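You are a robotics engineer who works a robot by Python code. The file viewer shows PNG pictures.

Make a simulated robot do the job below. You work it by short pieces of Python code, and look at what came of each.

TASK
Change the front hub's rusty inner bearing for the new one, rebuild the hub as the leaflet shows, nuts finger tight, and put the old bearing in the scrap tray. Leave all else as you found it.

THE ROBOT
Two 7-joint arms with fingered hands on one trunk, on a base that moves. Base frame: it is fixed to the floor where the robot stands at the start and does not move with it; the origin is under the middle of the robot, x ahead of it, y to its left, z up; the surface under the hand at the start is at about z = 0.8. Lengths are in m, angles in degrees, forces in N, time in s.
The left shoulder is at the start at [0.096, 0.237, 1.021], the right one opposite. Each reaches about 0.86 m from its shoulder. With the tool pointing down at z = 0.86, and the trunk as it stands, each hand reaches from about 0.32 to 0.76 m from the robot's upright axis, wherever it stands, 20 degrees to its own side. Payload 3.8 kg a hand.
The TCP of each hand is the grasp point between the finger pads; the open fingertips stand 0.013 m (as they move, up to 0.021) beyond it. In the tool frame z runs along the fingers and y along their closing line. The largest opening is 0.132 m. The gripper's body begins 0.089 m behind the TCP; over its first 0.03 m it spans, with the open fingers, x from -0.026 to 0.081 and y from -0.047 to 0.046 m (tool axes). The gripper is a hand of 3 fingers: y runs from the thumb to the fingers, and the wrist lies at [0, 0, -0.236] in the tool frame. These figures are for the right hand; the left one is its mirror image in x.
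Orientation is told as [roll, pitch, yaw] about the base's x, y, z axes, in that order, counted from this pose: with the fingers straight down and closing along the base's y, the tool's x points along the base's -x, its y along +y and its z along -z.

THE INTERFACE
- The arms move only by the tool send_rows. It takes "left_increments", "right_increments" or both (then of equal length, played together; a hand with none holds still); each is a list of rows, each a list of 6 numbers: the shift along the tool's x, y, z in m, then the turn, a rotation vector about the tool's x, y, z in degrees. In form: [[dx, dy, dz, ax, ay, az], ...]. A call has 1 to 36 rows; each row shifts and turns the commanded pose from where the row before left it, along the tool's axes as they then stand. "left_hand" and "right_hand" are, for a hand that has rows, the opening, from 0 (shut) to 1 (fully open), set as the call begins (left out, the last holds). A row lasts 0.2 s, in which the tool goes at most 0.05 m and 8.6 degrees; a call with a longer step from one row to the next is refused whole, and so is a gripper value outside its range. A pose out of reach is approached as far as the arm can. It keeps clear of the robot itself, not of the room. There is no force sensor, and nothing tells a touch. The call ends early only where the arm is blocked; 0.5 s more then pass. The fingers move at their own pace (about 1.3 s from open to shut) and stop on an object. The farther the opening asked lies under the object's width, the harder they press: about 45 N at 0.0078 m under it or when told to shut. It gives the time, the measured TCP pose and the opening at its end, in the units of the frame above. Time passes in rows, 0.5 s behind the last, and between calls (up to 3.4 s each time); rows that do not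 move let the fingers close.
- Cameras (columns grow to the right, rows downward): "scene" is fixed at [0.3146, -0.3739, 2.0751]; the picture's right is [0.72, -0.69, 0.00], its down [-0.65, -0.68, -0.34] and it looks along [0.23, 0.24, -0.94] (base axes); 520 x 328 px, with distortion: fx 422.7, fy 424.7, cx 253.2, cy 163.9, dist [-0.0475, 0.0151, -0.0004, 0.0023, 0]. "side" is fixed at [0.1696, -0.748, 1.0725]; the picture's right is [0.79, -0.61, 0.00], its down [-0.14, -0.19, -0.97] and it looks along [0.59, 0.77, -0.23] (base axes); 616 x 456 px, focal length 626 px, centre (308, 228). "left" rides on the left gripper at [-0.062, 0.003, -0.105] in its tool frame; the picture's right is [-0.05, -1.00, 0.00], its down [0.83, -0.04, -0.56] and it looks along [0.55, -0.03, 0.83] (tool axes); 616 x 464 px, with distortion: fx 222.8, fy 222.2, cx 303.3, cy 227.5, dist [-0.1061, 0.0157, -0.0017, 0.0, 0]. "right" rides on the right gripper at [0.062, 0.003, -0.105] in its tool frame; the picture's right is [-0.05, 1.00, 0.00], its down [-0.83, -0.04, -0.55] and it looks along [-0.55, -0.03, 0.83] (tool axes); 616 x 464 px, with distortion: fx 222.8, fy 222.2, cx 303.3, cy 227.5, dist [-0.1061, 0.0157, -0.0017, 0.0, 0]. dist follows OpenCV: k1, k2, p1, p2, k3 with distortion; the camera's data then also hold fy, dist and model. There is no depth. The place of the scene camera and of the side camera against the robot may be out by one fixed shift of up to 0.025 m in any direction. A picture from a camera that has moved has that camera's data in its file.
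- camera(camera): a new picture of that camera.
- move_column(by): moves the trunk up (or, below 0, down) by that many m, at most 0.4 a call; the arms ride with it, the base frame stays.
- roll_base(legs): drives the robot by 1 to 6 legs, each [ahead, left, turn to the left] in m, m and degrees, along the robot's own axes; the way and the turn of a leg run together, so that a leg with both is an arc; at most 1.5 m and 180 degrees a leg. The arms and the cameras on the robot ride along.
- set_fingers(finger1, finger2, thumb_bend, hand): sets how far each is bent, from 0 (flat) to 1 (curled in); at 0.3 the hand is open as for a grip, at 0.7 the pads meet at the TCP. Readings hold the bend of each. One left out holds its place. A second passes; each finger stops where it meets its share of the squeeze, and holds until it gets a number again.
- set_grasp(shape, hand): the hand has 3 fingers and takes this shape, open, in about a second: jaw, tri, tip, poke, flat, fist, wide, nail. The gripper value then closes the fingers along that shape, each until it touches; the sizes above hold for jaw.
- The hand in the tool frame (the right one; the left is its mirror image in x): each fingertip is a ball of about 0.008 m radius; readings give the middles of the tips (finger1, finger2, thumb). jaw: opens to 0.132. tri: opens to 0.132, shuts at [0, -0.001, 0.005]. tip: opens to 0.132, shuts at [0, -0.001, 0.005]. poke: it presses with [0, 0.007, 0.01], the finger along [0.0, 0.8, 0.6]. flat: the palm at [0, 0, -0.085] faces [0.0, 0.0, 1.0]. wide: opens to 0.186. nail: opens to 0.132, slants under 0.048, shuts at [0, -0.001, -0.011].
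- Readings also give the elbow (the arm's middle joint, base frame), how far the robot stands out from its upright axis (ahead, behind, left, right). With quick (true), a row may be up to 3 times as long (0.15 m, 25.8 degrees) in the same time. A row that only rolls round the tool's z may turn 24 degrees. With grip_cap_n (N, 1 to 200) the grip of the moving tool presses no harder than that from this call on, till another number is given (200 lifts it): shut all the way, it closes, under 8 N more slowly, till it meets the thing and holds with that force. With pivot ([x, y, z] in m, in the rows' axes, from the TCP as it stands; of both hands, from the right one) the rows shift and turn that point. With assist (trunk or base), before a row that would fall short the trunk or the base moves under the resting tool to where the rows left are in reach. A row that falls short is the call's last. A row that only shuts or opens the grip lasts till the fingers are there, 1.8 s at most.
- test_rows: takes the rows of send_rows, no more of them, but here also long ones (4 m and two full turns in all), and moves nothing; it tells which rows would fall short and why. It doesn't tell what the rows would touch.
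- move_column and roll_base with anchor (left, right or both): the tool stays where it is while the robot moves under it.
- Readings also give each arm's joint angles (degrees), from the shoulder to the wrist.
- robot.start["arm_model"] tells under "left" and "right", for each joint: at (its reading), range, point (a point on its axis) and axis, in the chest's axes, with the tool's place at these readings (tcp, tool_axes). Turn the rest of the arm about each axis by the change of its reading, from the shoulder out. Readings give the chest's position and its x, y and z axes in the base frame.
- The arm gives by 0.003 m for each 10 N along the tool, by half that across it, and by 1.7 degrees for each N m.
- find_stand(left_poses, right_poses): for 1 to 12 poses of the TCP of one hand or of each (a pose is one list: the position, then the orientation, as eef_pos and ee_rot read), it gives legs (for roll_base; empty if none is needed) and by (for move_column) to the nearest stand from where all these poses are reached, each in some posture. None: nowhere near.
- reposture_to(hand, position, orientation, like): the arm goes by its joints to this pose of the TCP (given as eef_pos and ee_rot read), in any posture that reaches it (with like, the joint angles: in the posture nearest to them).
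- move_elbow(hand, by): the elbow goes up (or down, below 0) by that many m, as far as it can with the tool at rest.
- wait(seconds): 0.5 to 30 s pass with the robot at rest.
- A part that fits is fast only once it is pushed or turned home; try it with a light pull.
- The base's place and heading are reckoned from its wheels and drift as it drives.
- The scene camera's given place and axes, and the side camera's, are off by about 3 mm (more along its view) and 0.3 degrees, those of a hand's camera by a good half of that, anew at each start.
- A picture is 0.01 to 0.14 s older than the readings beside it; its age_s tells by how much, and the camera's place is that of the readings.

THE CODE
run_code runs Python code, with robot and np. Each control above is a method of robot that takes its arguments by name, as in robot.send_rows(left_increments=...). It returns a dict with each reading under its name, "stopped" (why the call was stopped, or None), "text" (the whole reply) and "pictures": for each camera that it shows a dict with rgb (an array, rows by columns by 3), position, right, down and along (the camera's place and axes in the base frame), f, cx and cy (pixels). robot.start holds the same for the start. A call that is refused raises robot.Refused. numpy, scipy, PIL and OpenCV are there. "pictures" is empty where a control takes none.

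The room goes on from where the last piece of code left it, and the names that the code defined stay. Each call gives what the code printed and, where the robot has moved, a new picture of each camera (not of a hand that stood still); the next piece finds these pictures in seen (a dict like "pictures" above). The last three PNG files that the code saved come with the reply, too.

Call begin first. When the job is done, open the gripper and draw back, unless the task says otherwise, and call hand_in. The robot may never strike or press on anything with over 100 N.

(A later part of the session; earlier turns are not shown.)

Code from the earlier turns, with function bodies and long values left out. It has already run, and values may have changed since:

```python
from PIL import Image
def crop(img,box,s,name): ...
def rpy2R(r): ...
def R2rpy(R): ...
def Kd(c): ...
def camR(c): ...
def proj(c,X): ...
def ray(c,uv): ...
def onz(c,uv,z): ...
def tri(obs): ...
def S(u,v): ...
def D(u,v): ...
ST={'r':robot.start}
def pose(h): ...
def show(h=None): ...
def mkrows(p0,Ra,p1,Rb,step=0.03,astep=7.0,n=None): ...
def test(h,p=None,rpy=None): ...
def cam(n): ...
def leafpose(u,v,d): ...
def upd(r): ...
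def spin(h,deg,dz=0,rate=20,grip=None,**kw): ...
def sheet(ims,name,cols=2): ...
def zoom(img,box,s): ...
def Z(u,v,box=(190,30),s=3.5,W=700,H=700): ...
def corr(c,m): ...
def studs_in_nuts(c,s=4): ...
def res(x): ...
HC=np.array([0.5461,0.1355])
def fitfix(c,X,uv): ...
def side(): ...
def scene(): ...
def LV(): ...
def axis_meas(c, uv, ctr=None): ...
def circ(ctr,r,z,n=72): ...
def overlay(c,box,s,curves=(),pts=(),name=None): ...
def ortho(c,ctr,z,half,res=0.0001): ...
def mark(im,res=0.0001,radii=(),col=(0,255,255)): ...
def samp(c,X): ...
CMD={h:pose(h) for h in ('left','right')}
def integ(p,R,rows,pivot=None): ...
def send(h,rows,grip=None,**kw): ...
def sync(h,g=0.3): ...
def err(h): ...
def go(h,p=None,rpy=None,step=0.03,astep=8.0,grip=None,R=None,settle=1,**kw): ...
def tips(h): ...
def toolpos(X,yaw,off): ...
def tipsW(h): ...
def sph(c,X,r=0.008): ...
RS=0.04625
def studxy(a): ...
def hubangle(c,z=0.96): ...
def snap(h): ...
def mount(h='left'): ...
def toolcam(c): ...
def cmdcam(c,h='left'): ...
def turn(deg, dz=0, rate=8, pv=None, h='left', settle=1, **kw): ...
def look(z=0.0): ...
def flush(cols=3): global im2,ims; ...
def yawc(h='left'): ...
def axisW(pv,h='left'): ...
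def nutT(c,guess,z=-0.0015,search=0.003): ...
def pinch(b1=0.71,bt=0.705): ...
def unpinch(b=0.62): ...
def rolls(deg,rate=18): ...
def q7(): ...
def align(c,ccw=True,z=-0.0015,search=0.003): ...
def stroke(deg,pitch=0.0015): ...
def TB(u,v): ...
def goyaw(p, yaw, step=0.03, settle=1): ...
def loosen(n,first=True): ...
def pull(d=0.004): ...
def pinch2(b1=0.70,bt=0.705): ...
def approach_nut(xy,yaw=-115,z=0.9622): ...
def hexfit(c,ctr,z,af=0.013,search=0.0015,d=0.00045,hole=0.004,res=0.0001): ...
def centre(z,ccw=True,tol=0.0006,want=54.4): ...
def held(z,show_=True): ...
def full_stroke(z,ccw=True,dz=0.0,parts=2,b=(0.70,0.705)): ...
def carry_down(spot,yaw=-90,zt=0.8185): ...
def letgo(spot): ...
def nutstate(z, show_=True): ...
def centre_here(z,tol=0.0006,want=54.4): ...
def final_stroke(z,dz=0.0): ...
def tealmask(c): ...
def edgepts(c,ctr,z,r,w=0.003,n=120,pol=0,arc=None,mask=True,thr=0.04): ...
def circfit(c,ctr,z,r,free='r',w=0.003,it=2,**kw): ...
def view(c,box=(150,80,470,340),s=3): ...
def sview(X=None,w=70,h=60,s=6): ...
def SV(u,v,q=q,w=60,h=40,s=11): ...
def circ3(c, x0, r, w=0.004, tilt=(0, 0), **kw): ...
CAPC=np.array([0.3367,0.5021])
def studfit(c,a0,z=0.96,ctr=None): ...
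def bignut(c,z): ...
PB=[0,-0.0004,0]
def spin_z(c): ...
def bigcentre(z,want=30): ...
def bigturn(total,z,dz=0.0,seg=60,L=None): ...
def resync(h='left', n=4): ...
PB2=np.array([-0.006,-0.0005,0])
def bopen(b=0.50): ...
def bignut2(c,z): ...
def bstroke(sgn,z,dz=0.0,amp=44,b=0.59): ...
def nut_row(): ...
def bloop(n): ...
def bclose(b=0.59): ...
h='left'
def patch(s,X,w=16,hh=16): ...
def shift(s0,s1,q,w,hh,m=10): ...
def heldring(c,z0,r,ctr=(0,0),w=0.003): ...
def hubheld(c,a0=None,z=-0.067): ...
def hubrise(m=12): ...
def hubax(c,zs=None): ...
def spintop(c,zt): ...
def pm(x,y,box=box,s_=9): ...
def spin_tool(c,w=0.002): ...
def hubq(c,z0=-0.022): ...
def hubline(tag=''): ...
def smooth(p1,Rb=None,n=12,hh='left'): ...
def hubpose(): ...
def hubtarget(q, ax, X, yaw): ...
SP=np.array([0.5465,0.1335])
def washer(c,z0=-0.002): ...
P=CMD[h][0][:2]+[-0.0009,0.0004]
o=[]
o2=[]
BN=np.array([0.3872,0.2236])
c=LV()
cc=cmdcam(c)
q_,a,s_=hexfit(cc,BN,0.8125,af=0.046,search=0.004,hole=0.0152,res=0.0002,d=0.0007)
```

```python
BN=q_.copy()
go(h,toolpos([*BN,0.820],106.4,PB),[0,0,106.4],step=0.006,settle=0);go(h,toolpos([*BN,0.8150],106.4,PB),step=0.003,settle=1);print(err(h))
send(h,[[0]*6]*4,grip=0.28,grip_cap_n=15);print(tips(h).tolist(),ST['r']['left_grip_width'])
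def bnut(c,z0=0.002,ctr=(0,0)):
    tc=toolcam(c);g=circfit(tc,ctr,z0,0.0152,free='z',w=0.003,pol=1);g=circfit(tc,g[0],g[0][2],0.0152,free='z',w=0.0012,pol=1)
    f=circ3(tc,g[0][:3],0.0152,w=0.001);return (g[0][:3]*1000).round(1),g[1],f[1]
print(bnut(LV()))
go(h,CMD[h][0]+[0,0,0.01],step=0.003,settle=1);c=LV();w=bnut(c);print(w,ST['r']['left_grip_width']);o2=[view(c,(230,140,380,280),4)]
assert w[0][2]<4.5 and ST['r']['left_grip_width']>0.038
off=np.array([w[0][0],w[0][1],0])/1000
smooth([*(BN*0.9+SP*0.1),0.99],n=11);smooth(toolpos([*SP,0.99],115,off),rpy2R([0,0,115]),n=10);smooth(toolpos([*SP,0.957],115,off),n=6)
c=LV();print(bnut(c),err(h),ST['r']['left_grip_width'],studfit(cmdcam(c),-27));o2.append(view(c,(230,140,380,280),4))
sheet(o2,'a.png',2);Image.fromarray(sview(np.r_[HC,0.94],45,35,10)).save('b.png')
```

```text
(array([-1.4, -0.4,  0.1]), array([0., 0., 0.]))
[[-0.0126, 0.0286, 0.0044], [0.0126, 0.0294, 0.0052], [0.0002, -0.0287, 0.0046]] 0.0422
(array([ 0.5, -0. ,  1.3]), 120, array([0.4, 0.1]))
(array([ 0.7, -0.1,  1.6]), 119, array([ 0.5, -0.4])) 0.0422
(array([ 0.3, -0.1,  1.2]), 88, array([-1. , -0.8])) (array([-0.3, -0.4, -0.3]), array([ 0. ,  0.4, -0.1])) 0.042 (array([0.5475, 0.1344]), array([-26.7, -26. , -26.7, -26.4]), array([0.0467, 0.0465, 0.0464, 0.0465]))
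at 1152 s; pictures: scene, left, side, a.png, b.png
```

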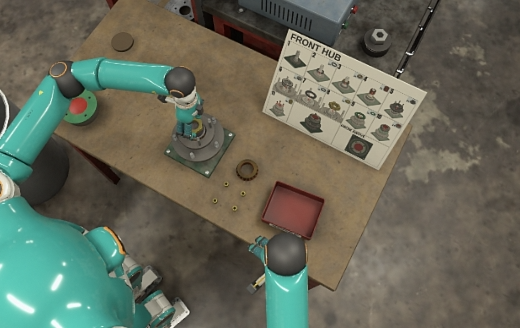

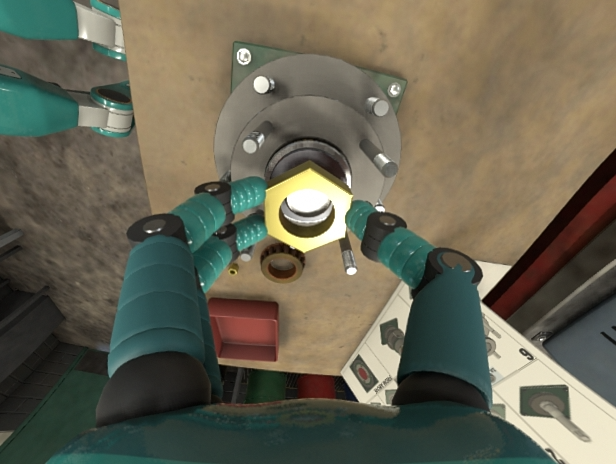

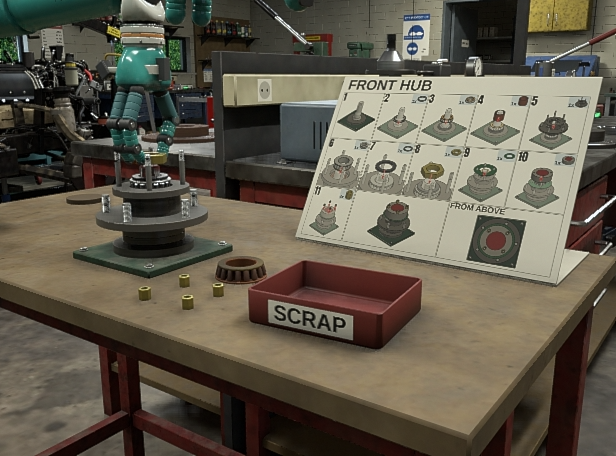

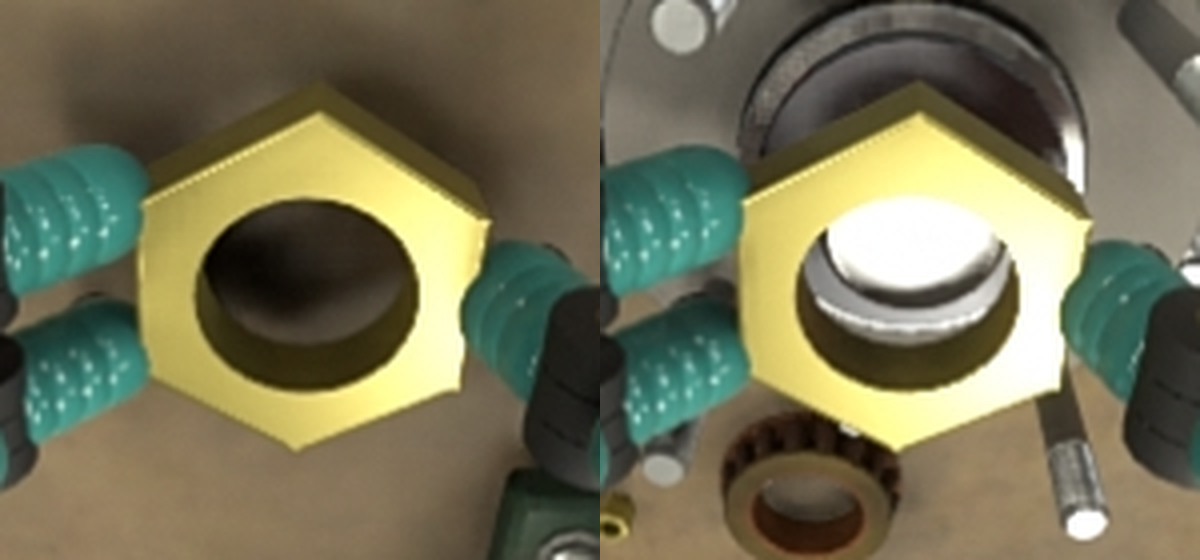

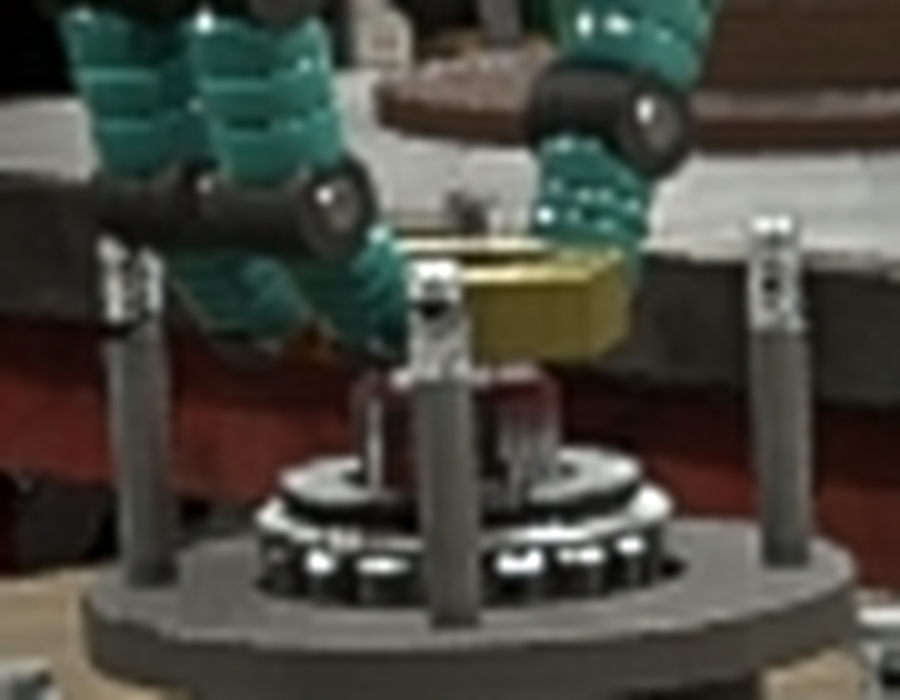

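```python
P=CMD[h][0][:2]+[0.0011,0.0006];o=[];o2=[]
for z,st in ((0.950,0.003),(0.946,0.002),(0.943,0.0015),(0.9412,0.001)):
    go(h,[*P,z],step=st,settle=0);c=LV();e=err(h);print(z,bnut(c),e,nut_row())
    o.append(sview(np.r_[HC,0.935],45,30,6));o2.append(view(c,(240,150,370,270),3))
    if e[0][2]>3.5 or ST['fail']: break
if z<0.942:
    send(h,rolls(-14,5),pivot=[0.0003,-0.0001,0]);c=LV();print(bnut(c),err(h),nut_row(),bignut(c,0.001))
    o.append(sview(np.r_[HC,0.935],45,30,6));o2.append(view(c,(240,150,370,270),3))
sheet(o,'b.png',3);sheet(o2,'a.png',3)
```

```text
0.95 (array([ 0.4, -0.1,  1.3]), 86, array([-0.8, -0.5])) (array([-0.9, -0.2,  0.5]), array([ 0. ,  0.4, -0.1])) -34.2
0.946 (array([ 0.2, -0.1,  1.1]), 88, array([-1. , -0.3])) (array([-0.5, -1.4,  0.7]), array([ 0. ,  0.4, -0.2])) -37.9
0.943 (array([-0.1,  0.1,  0.6]), 118, array([ 1.6, -0.5])) (array([-1.1,  0.7,  1.6]), array([ 0. ,  0.4, -0.1])) -41.0
0.9412 (array([-0.2,  0.2,  0.6]), 118, array([ 1.5, -0.2])) (array([-0.9,  0.6,  3.2]), array([ 0.1,  0.4, -0.1])) -40.7
(array([-0.2,  0.3,  0.4]), 120, array([ 1.8, -0.4])) (array([-1. ,  0.6,  3.1]), array([0.2, 0.2, 0.2])) -41.4 (array([-0.0001,  0.0003]), 29.5, 15.9)
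at 1155 s; pictures: scene, left, side, b.png, a.png
```

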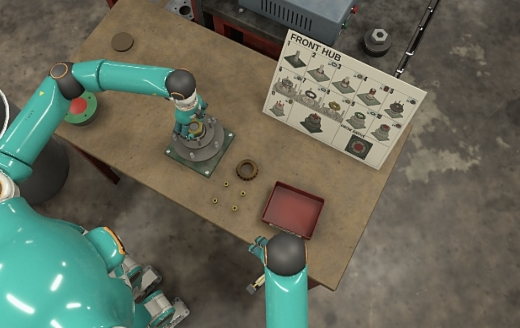

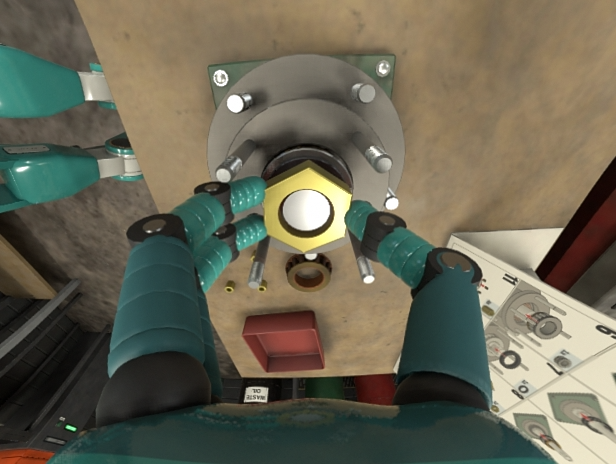

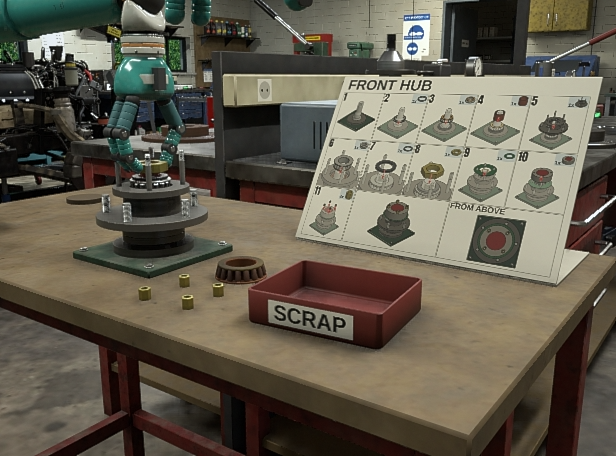

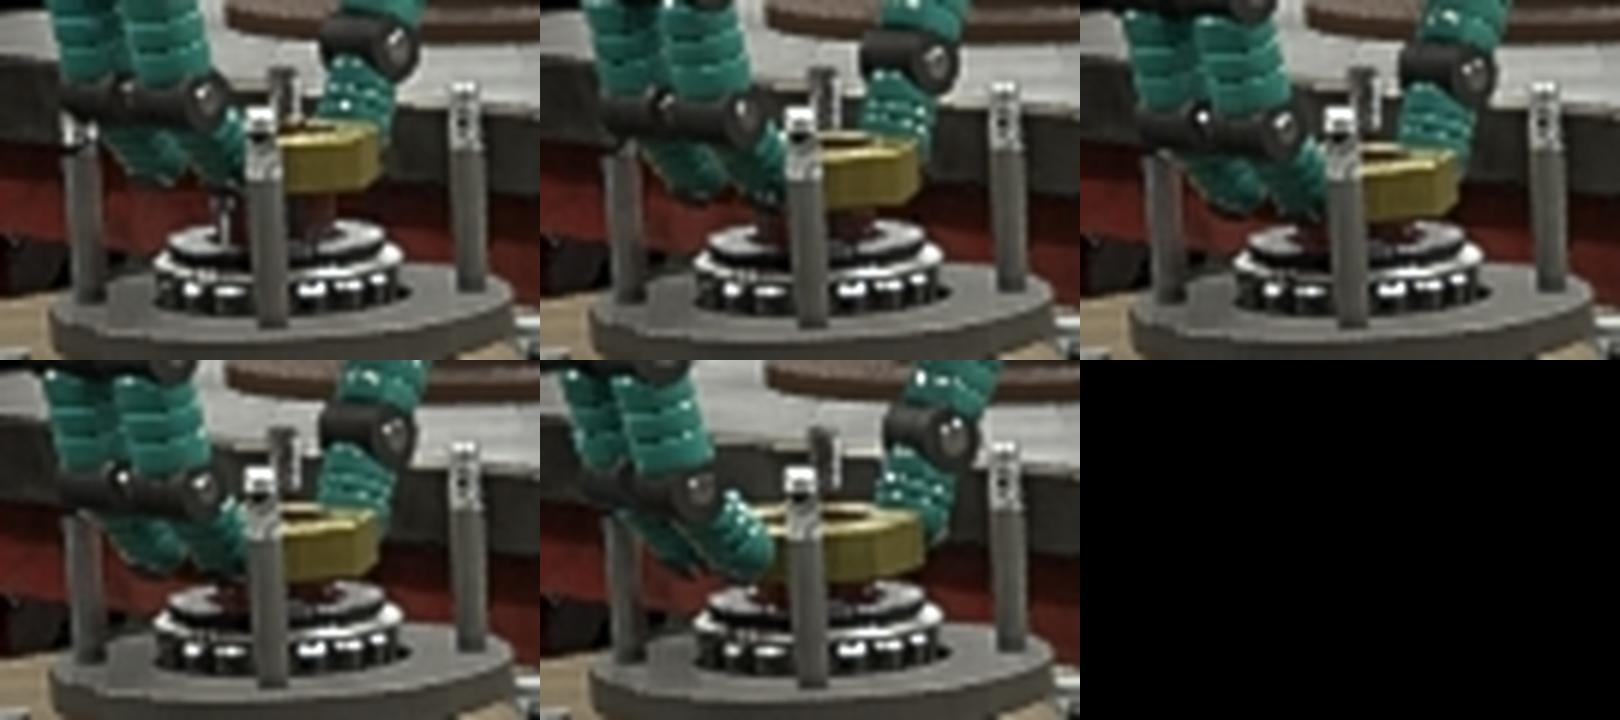

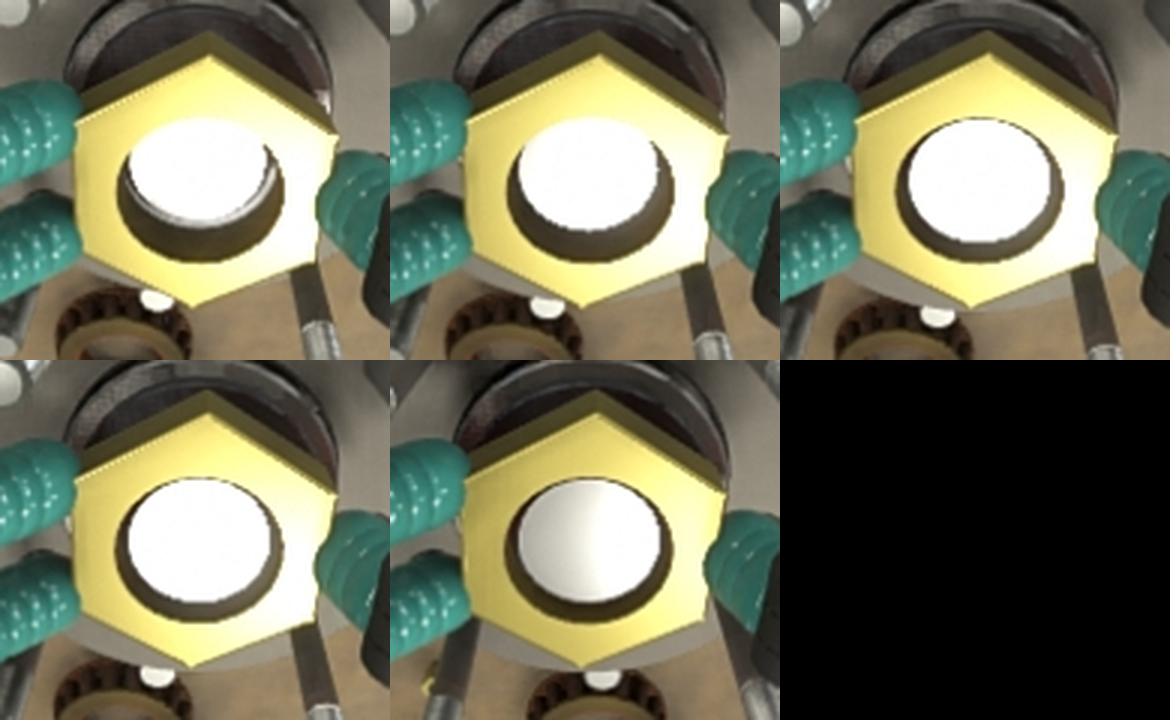

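```python
go(h,CMD[h][0]+[0,0,0.0015],step=0.002,settle=0);AX=axisW([-0.0002,0.0003,0])[:2]+[-0.0005,0.0003]
send(h,[[0]*6]*2,grip=0.42,grip_cap_n=25);bopen()
go(h,toolpos([*AX,0.9405],101,PB2),step=0.003,settle=0);send(h,rolls(-7,7),pivot=list(PB2))
c=LV();w=bnut(c,-0.003,PB2[:2]);print(w,bignut2(c,-0.003),yawc(),err(h))
d=w[0][:2]/1000-PB2[:2];send(h,[[d[0],d[1],0,0,0,0]])
c=LV();w=bnut(c,-0.003,PB2[:2]);r_=bignut2(c,-0.003);print(w,r_,nut_row());BT={'tot':-14.0,'a':r_[1]}
o2=[view(c,(200,120,410,320),2.5)]
for k in range(3):
    c,d=bstroke(-1,-0.003,dz=-0.00017);print('   ',bnut(c,-0.003,PB2[:2]),nut_row());o2.append(view(c,(200,120,410,320),2.5))
    if ST['fail']: break
sheet(o2,'a.png',2);Image.fromarray(sview(np.r_[HC,0.935],45,35,10)).save('b.png')
```

```text
(array([-6. , -0.3, -2.4]), 120, array([ 2.5, -0.4])) (array([-0.4,  0.3]), np.float64(11.8), 15.7) 93.99999999999994 (array([-0.8,  0.5,  1.3]), array([ 0.2,  0.1, -0.2]))
(array([-6.7, -0.9, -2.4]), 120, array([ 2.5, -0.5])) (array([-1.1, -0.3]), np.float64(11.7), 15.7) -42.2
step 35.8 total -50 [-1.   0.7] 14.7 sp 0.0589 (array([ 0.2, -0.1,  0.2]), array([0.2, 0.1, 0.2]))
    (array([-6.1,  0. , -1.4]), 120, array([ 2.8, -0.3])) -41.9
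step 39.2 total -89 [-0.6  0.4] 15.4 sp 0.0568 (array([-0.5, -0.7,  0.3]), array([ 0.1,  0.2, -0.1]))
    (array([-5.8, -0.3, -1.7]), 120, array([ 2.9, -0.4])) -42.5
step 46.4 total -135 [-0.4  0.4] 15.4 sp 0.0597 (array([ 0.4,  0.1, -0.3]), array([-0.1,  0.3, -0. ]))
    (array([-5.6, -0.2, -1.5]), 120, array([ 3. , -0.2])) -42.4
at 1175 s; pictures: scene, left, side, a.png, b.png
```

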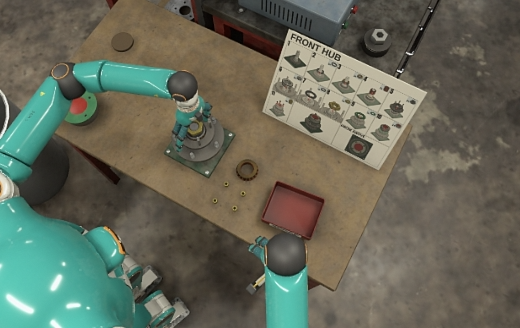

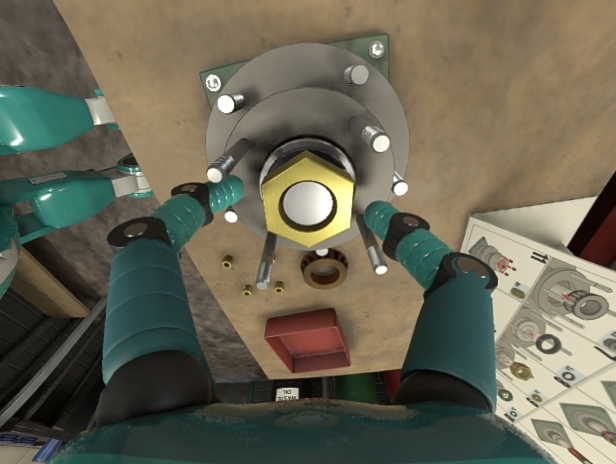

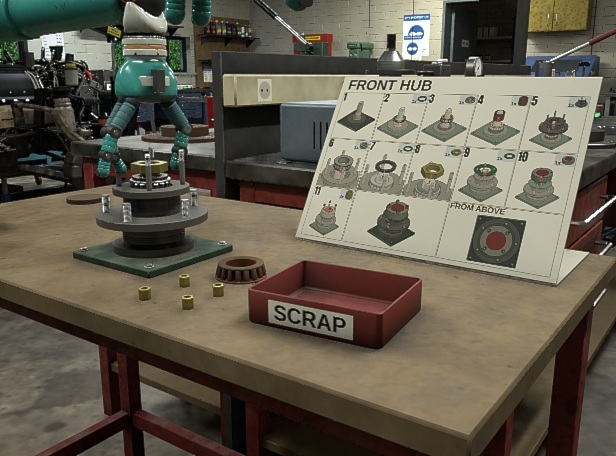

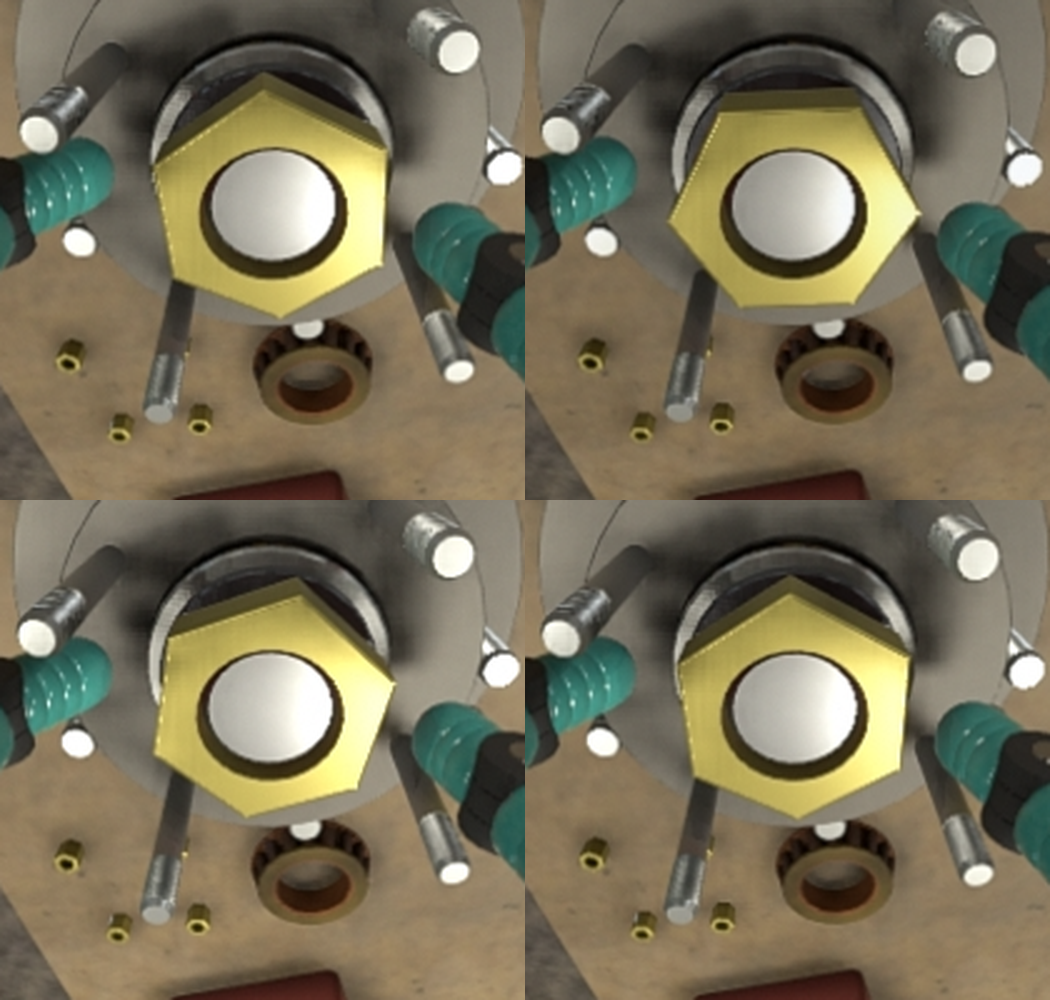

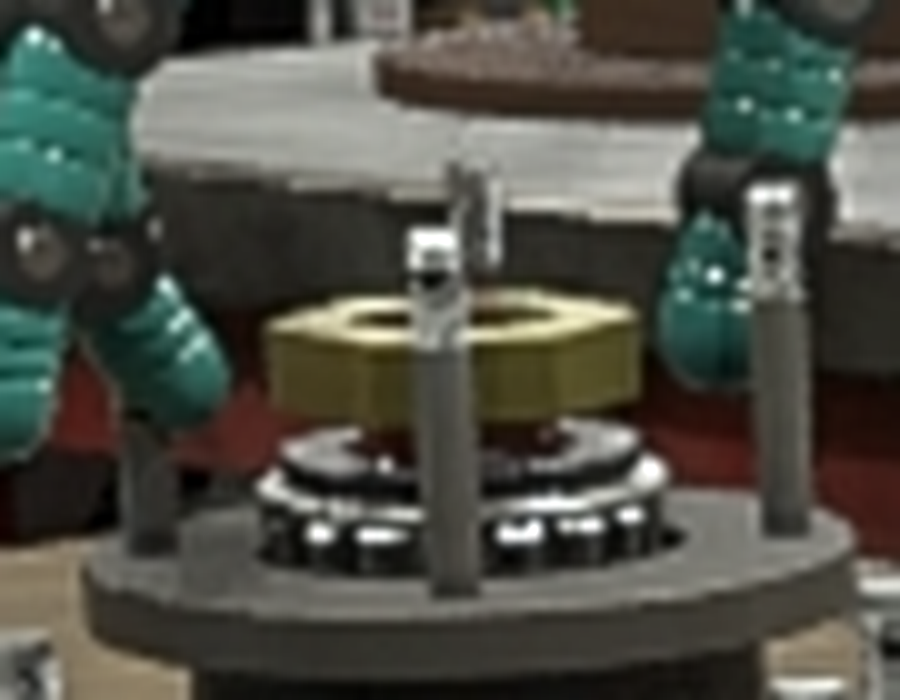

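```python
def proud(c,z0=-0.002):
    # height of the nut's top over the spindle's top, from parallax
    tc=toolcam(c);q_,a,s_=hexfit(tc,PB2[:2],z0,af=0.046,search=0.003,hole=0.0152,res=0.0002,d=0.0007)
    g=circfit(tc,q_+[-0.002,0],z0,0.013,free='r',w=0.002,pol=-1)
    dx=q_[0]-g[0][0];L=q_[0]-tc['position'][0];H=z0-tc['position'][2]
    return round(1000*H*dx/(L-dx),1),round(g[0][3]*1000,1),g[1]
print(proud(c))
for k in range(9):
    c,d=bstroke(-1,-0.002,dz=-0.00025);print('   ',proud(c),nut_row())
    if ST['fail'] or d<20: break
Image.fromarray(view(c,(200,120,410,320),4)).save('a.png');Image.fromarray(sview(np.r_[HC,0.935],45,35,10)).save('b.png');print(CMD[h][0],studfit(cmdcam(c),-27))
```

```text
(np.float64(3.3), np.float64(12.7), 120)
step 30.6 total -166 [0.3 0.4] 16.1 sp 0.0635 (array([ 2.2,  0.1, -0.1]), array([ 0. , -0.2,  0.4]))
    (np.float64(3.2), np.float64(12.8), 120) -42.6
step 43.8 total -210 [ 0.4 -0.8] 16.6 sp 0.0584 (array([-1.7,  1.1, -0.7]), array([ 0.1,  0.3, -0.2]))
    (np.float64(2.9), np.float64(12.9), 120) -43.0
step 46.3 total -256 [0.2 0. ] 16.8 sp 0.058 (array([-0.3,  0.6,  0.1]), array([-0.2,  0.2, -0.3]))
    (np.float64(2.8), np.float64(12.9), 120) -42.5
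step 28.9 total -285 [0.  0.1] 16.2 sp 0.0628 (array([2. , 2.3, 0.5]), array([-0. ,  0.1,  0.4]))
    (np.float64(2.8), np.float64(12.8), 120) -43.1
step 43.0 total -328 [ 0.  -0.2] 16.6 sp 0.0591 (array([-0.7,  0.3,  0.7]), array([ 0.3,  0.1, -0.1]))
    (np.float64(2.6), np.float64(12.9), 120) -43.5
step 45.9 total -374 [-0.5 -0.1] 16.6 sp 0.0583 (array([ 0.8, -1.3,  1.3]), array([0.1, 0. , 0.3]))
    (np.float64(2.5), np.float64(12.9), 120) -43.1
step 31.9 total -406 [0.3 0.2] 16.6 sp 0.0605 (array([ 0.7, -0.8,  1.4]), array([-0.1, -0. ,  0.3]))
    (np.float64(2.4), np.float64(13.0), 120) -43.4
step 43.5 total -449 [-0.8  0.8] 16.8 sp 0.0569 (array([ 0. ,  0.1, -0.3]), array([-0. ,  0.5, -0. ]))
    (np.float64(2.1), np.float64(13.1), 120) -43.8
step 46.8 total -496 [-0.2 -0.3] 16.9 sp 0.0582 (array([ 0.9, -0.7,  1.2]), array([ 0. ,  0. , -0.1]))
    (np.float64(2.1), np.float64(13.0), 120) -44.2
[0.5462 0.1291 0.9377] (array([0.5472, 0.1346]), array([-26.8, -27. , -26.9, -26.9]), array([0.0457, 0.0459, 0.0458, 0.0459]))
at 1217 s; pictures: scene, side, a.png, b.png
```

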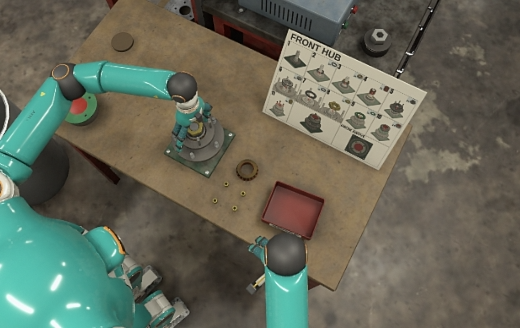

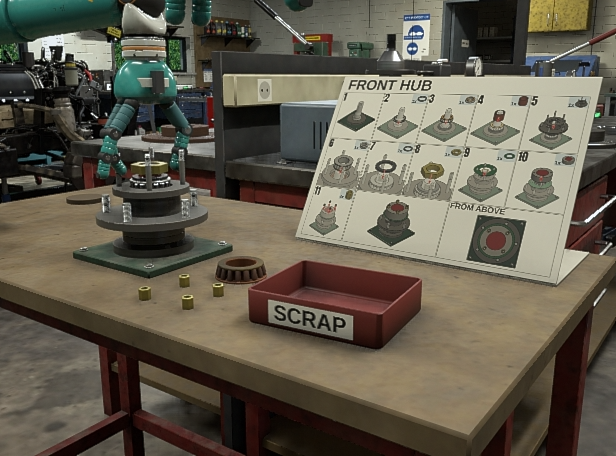

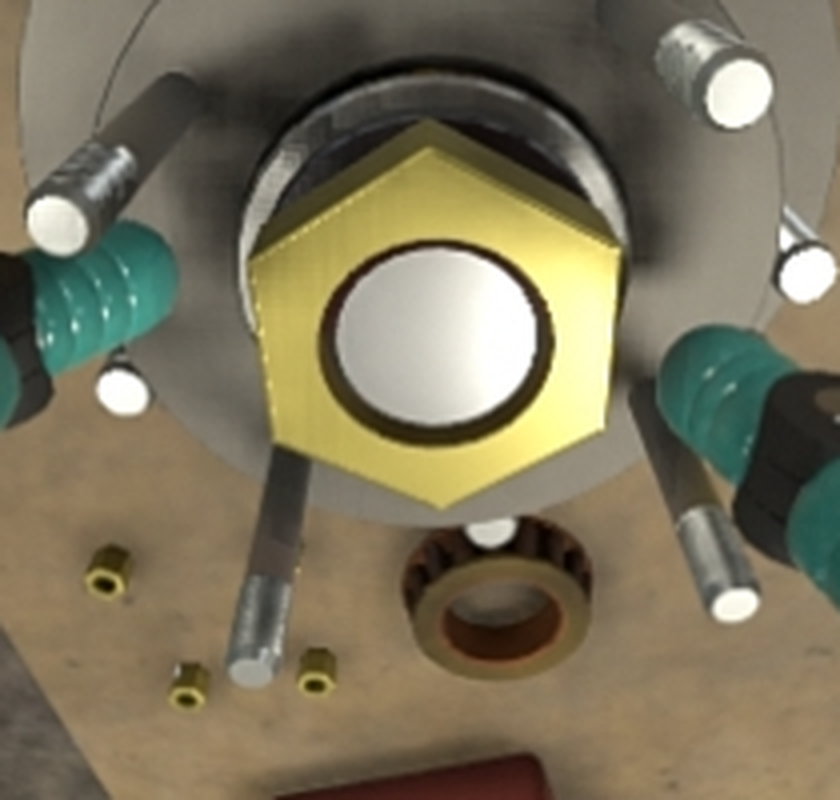

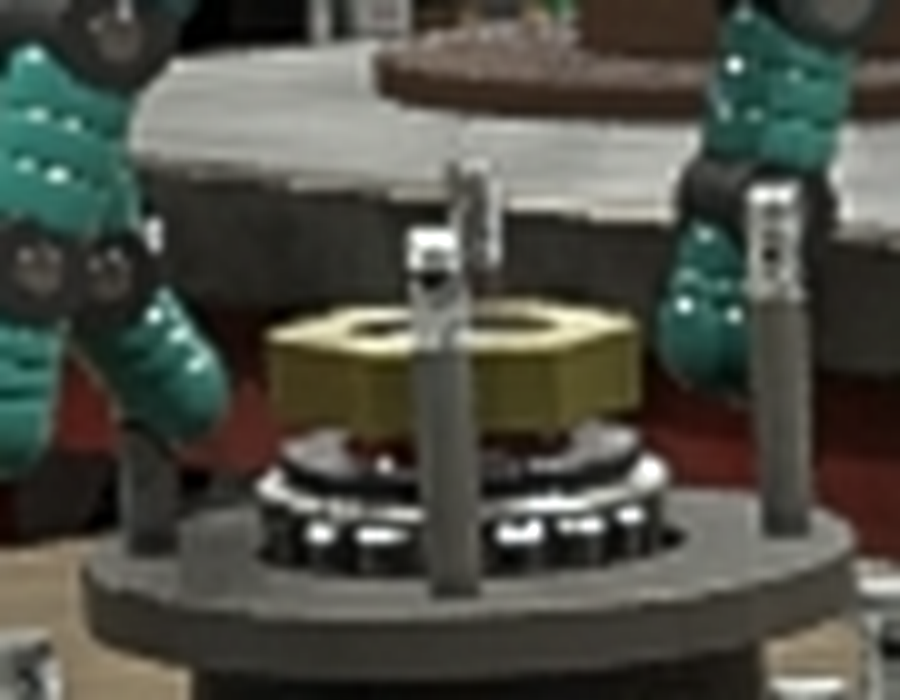

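```python
for k in range(28):
    c,d=bstroke(-1,-0.002,dz=-0.00016 if CMD[h][0][2]>0.9338 else 0)
    if k%3==2 or d<24: print('   ',proud(c),nut_row(),BT['a'])
    if ST['fail'] or d<24: break
Image.fromarray(view(c,(200,120,410,320),4)).save('a.png');Image.fromarray(sview(np.r_[HC,0.935],45,35,10)).save('b.png');print(CMD[h][0],studfit(cmdcam(c),-27))
```

```text
step 29.4 total -526 [-0.2 -0. ] 16.8 sp 0.062 (array([1.3, 0.7, 0.5]), array([0.1, 0. , 0.3]))
step 44.7 total -570 [-1.1 -0.1] 16.7 sp 0.0582 (array([ 0.2, -0.9,  0.7]), array([0.3, 0.1, 0. ]))
step 45.2 total -615 [ 0.1 -0.2] 17.0 sp 0.0605 (array([-0.6,  2.3,  1.4]), array([-0. ,  0.3, -0.2]))
    (np.float64(1.7), np.float64(13.1), 120) -44.8 10.3
step 30.0 total -645 [-0.   0.1] 16.7 sp 0.0632 (array([2.8, 0.7, 1.6]), array([ 0.1, -0.1,  0.1]))
step 42.9 total -688 [0.3 0.3] 16.5 sp 0.057 (array([0.5, 1.5, 0.5]), array([ 0. ,  0. , -0.1]))
step 48.2 total -737 [-0. -0.] 16.8 sp 0.0585 (array([ 0. , -0.5,  0.9]), array([0.3, 0.4, 0. ]))
    (np.float64(1.1), np.float64(13.1), 120) -45.5 9.2
step 29.8 total -766 [1.1 0.4] 16.8 sp 0.0633 (array([2.4, 0.5, 1.2]), array([ 0. , -0.1,  0.5]))
step 43.9 total -810 [ 0.2 -0.3] 16.9 sp 0.0573 (array([0. , 0.3, 0.8]), array([0.1, 0.3, 0.1]))
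step 45.2 total -855 [ 0.7 -0.1] 17.0 sp 0.058 (array([ 1.1, -0.2, -0.5]), array([-0.1,  0.4, -0. ]))
    (np.float64(0.5), np.float64(13.3), 120) -45.5 10.3
step 30.2 total -886 [-0.4 -0. ] 16.3 sp 0.0639 (array([ 1.7, -0.9,  0.8]), array([0.1, 0.4, 0.3]))
step 43.9 total -930 [-0.1 -0.1] 16.5 sp 0.0576 (array([-1.5, -0.7, -0.2]), array([0.2, 0.3, 0.3]))
step 45.6 total -975 [-0.2  0.3] 16.7 sp 0.0592 (array([ 1.5, -0.1, -0.3]), array([-0. ,  0.5,  0.3]))
    (np.float64(-0.1), np.float64(13.3), 120) -46.4 10.6
step 31.4 total -1007 [0.1 0.1] 16.5 sp 0.061 (array([ 2.8,  0.8, -0.6]), array([ 0.2, -0.1,  0.2]))
step 43.3 total -1050 [ 1.  -0.7] 16.6 sp 0.0567 (array([-0.1,  0.7,  1. ]), array([-0.1, -0. , -0. ]))
step 45.9 total -1096 [ 0.5 -0.7] 16.6 sp 0.0593 (array([-0.2,  0.7,  0.3]), array([-0.1,  0.2,  0.3]))
    (np.float64(-0.6), np.float64(13.5), 120) -47.0 10.0
step 28.6 total -1124 [ 0.1 -0.4] 16.4 sp 0.0633 (array([1.8, 0.7, 0.7]), array([-0.1, -0.1,  0.4]))
step 43.5 total -1168 [ 0.1 -0.5] 16.2 sp 0.0571 (array([-0.8,  0.7,  0.1]), array([-0.2,  0.2,  0.1]))
step 46.9 total -1215 [0.3 0. ] 16.1 sp 0.0609 (array([ 0.8, -0.1, -0.1]), array([-0.2,  0.3,  0.1]))
    (np.float64(-1.1), np.float64(13.6), 120) -47.8 11.0
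step 31.2 total -1246 [ 0.5 -0. ] 15.9 sp 0.0582 (array([ 1.7,  0.8, -0.1]), array([0.1, 0. , 0.6]))
step 44.3 total -1290 [0.8 0.2] 16.1 sp 0.0582 (array([0. , 0.3, 1. ]), array([-0.1,  0.2,  0.2]))
step 45.5 total -1336 [ 0.2 -0.4] 15.9 sp 0.0589 (array([ 0.5, -0. ,  1.4]), array([-0.1,  0.5, -0. ]))
    (np.float64(-1.3), np.float64(13.5), 119) -48.4 10.0
step 29.1 total -1365 [0.1 0.2] 15.4 sp 0.0626 (array([ 2.2, -0.4,  0.5]), array([-0. ,  0.2,  0.5]))
step 44.1 total -1409 [ 0.4 -0. ] 15.0 sp 0.0565 (array([-0.9, -0.9,  0.7]), array([-0.2,  0.2, -0. ]))
step 33.2 total -1442 [ 1.5 -0. ] 14.3 sp 0.0601 (array([1.6, 2.3, 0. ]), array([0.2, 0. , 0.6]))
    (np.float64(-1.6), np.float64(13.7), 118) -49.2 23.6
step 0.0 total -1442 [ 1.1 -0.4] 14.9 sp 0.0588 (array([-1.3,  0.6,  0.3]), array([0.1, 0.1, 0.3]))
    (np.float64(-1.6), np.float64(13.6), 116) -49.1 23.6
[0.5462 0.1291 0.9337] (array([0.5475, 0.1334]), array([-27. , -27.3, -27.1, -27.1]), array([0.0463, 0.0465, 0.0465, 0.0466]))
at 1337 s; pictures: scene, left, side, a.png, b.png
```

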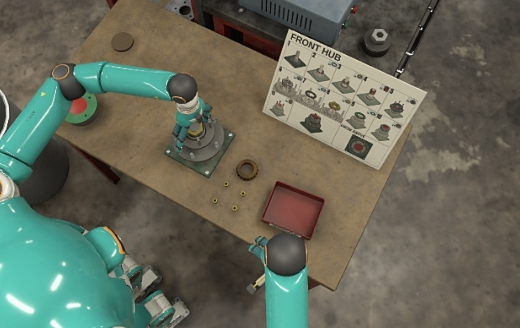

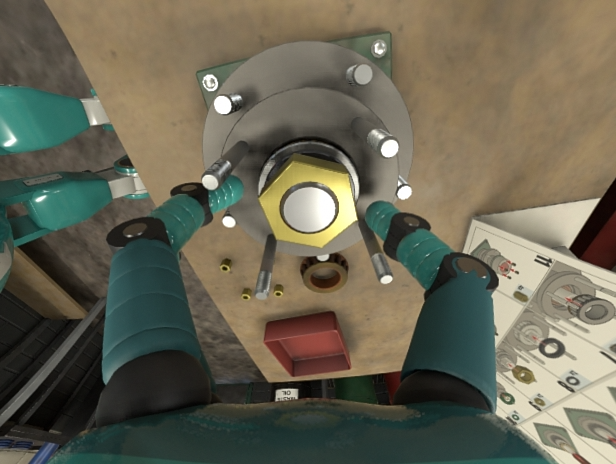

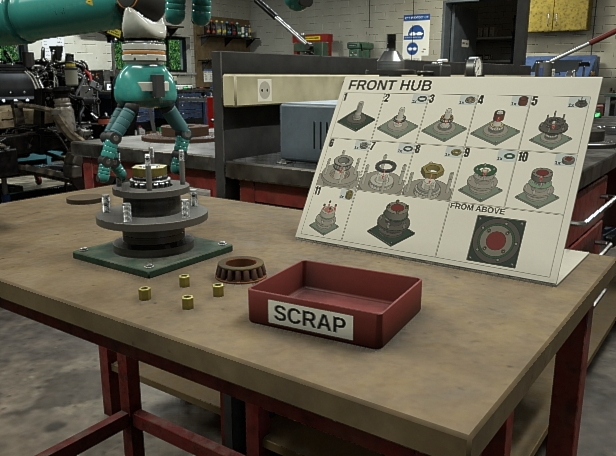

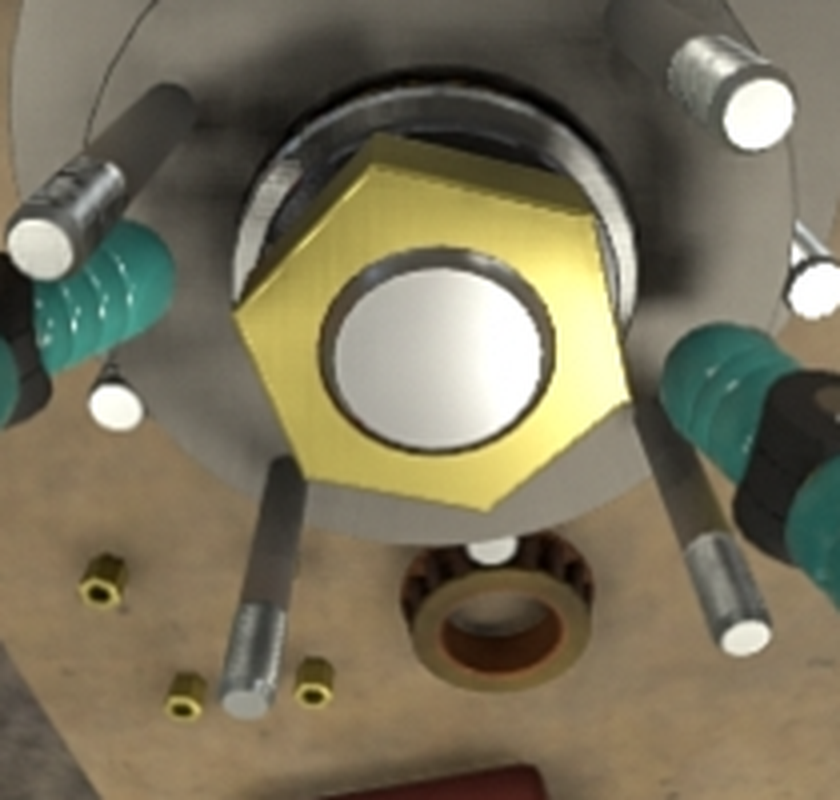

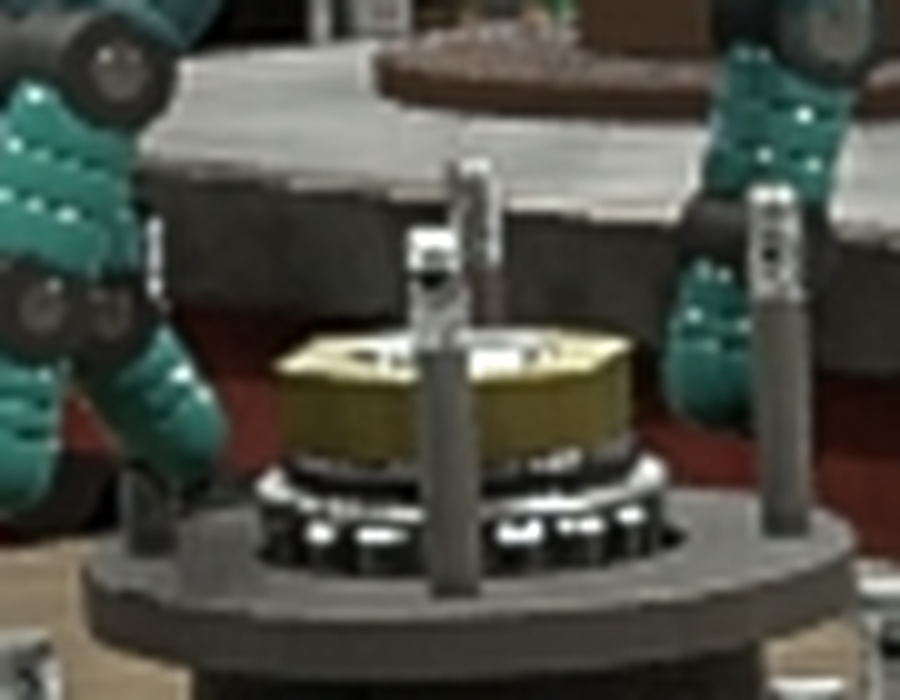

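```python
AX=axisW(PB2+np.array([0.0008,-0.0003,0]))[:2]
send(h,rolls(19.6,10),pivot=list(PB2));go(h,toolpos([*AX,0.9340],113.6,PB),step=0.003,settle=0)
send(h,[[0]*6]*2,grip=0.44,grip_cap_n=35);c=LV();r_=bignut(c,-0.0015);print(r_,yawc())
d=r_[0]-np.array(PB[:2]);send(h,[[d[0],d[1],0,0,0,0]])
send(h,[[0]*6]*4,grip=0.26);c=LV();o2=[view(c,(200,120,410,320),2.5)]
def bn_angle(c):
    r_=bignut(c,-0.0015);y=R2rpy(pose(h)[1])[2];return r_[0].round(4),round((180+y-r_[1])%60,1)
print(bn_angle(c),tips(h).tolist(),err(h))
for k in range(4):
    send(h,rolls(-3,3),pivot=list(PB));c=LV();print(round(yawc(),1),bn_angle(c),err(h),ST['r']['left_grip_width'])
    if err(h)[1][2]>2.2 or ST['fail']: break
o2.append(view(c,(200,120,410,320),2.5));sheet(o2,'a.png',2)
```

```text
(array([ 0.    , -0.0011]), 29.9, 13.9) 113.59999999999994
(array([0.0011, 0.0008]), np.float64(23.2)) [[-0.0116, 0.0293, 0.0045], [0.0119, 0.029, 0.0052], [0.0005, -0.0276, 0.0027]] (array([ 0.5,  1.4, -1.1]), array([0. , 0.2, 0.4]))
110.6 (array([0.001 , 0.0008]), np.float64(23.6)) (array([ 0.6,  1.3, -1. ]), array([-0.1,  0.3,  0.9])) 0.0412
107.6 (array([0.0003, 0.0008]), np.float64(23.7)) (array([ 0.2, -0.7, -0.3]), array([0.1, 0.1, 1.6])) 0.041
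104.6 (array([0.001 , 0.0009]), np.float64(23.4)) (array([-0.5,  0.3, -1.5]), array([-0.1,  0.4,  1.8])) 0.041
101.6 (array([0.0034, 0.001 ]), np.float64(23.4)) (array([ 0.9,  3. , -0.1]), array([0.4, 0.4, 0.9])) 0.0398
at 1345 s; pictures: scene, left, side, a.png
```

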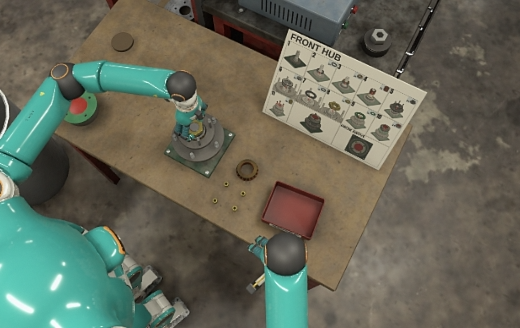

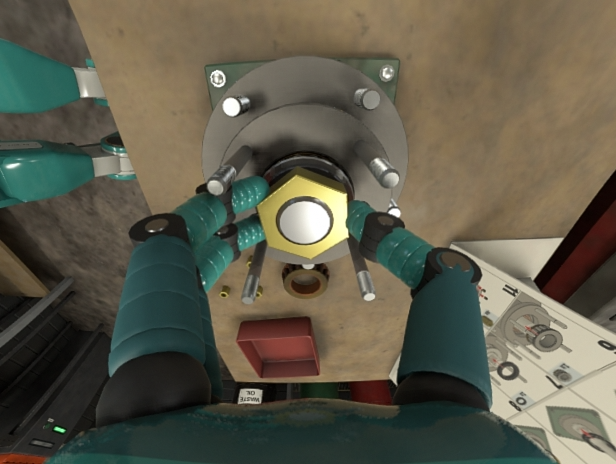

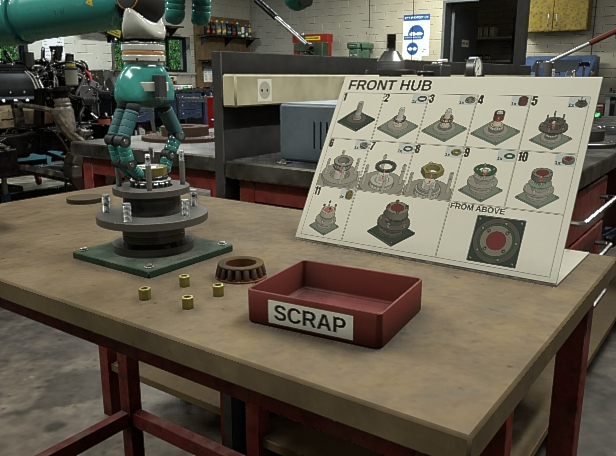

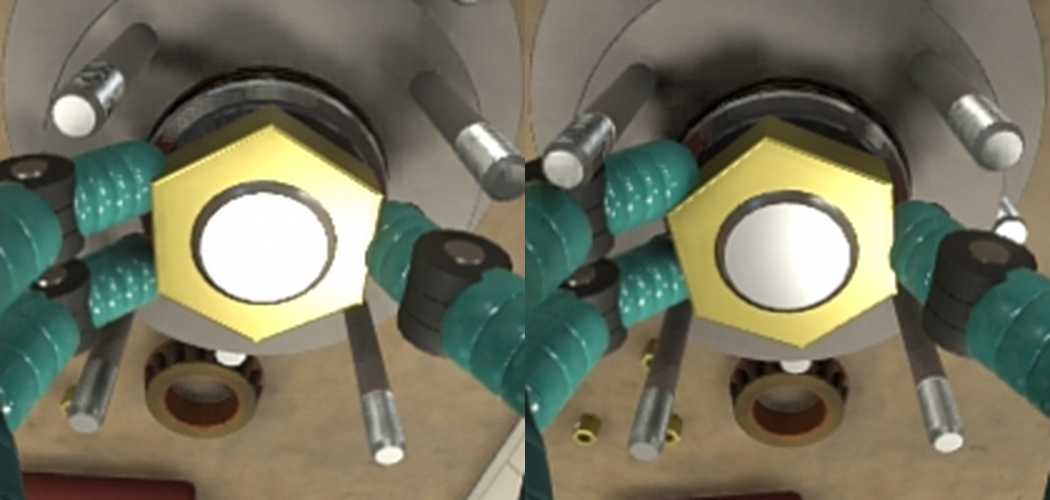

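```python
send(h,[[0]*6]*3,grip=0.46);send(h,rolls(5,5),pivot=list(PB));c=LV();print(bn_angle(c),proud(c),nut_row())
go(h,CMD[h][0]+[0,0,0.03],step=0.008,settle=0);go(h,[*SP,1.0],step=0.02,settle=0)
goyaw([0.44,0.34,1.0],45,step=0.04,settle=0);upd(robot.set_grasp(shape='wide',hand=h));send(h,[[0]*6],grip=0.80,grip_cap_n=6)
go(h,[*CAPC[:2],0.95],step=0.04,settle=0);go(h,[*CAPC[:2],0.89],step=0.03,settle=0);resync()
go(h,[*CAPC[:2],0.86],step=0.012,settle=1);c=LV();cc=cmdcam(c)
f=circ3(cc,[*CAPC[:2],0.838],0.064,w=0.004,green=True);print(f,err(h));show(h)
Image.fromarray(mark(ortho(cc,f[0],f[0][2],0.075,0.00015),0.00015,(0.064,RS,0.032))).save('a.png')
```

```text
(array([ 0.0006, -0.0001]), np.float64(24.4)) (np.float64(5.3), np.float64(12.2), 26) -47.8
resync [-1.7 -2.1  0.1] [0.02 0.12 0.12] [0.5 0.7 0.5]
(array([0.3378, 0.5014, 0.8388]), array([-0.1, -0.4]), 149) (array([-0.3,  1.2, -1.3]), array([ 0.1, -0.1, -0.1]))
left [0.3364, 0.5033, 0.8587] [0.1, 0.0, 45.0] w 0.1481 wide bend [0.22, 0.22, 0.2] q [53.9, 112.4, -65.3, 112.5, -78.9, 58.2, -29.0] elb [0.0843, 0.545, 1.2471]
at 1362 s; pictures: scene, left, side, a.png
```

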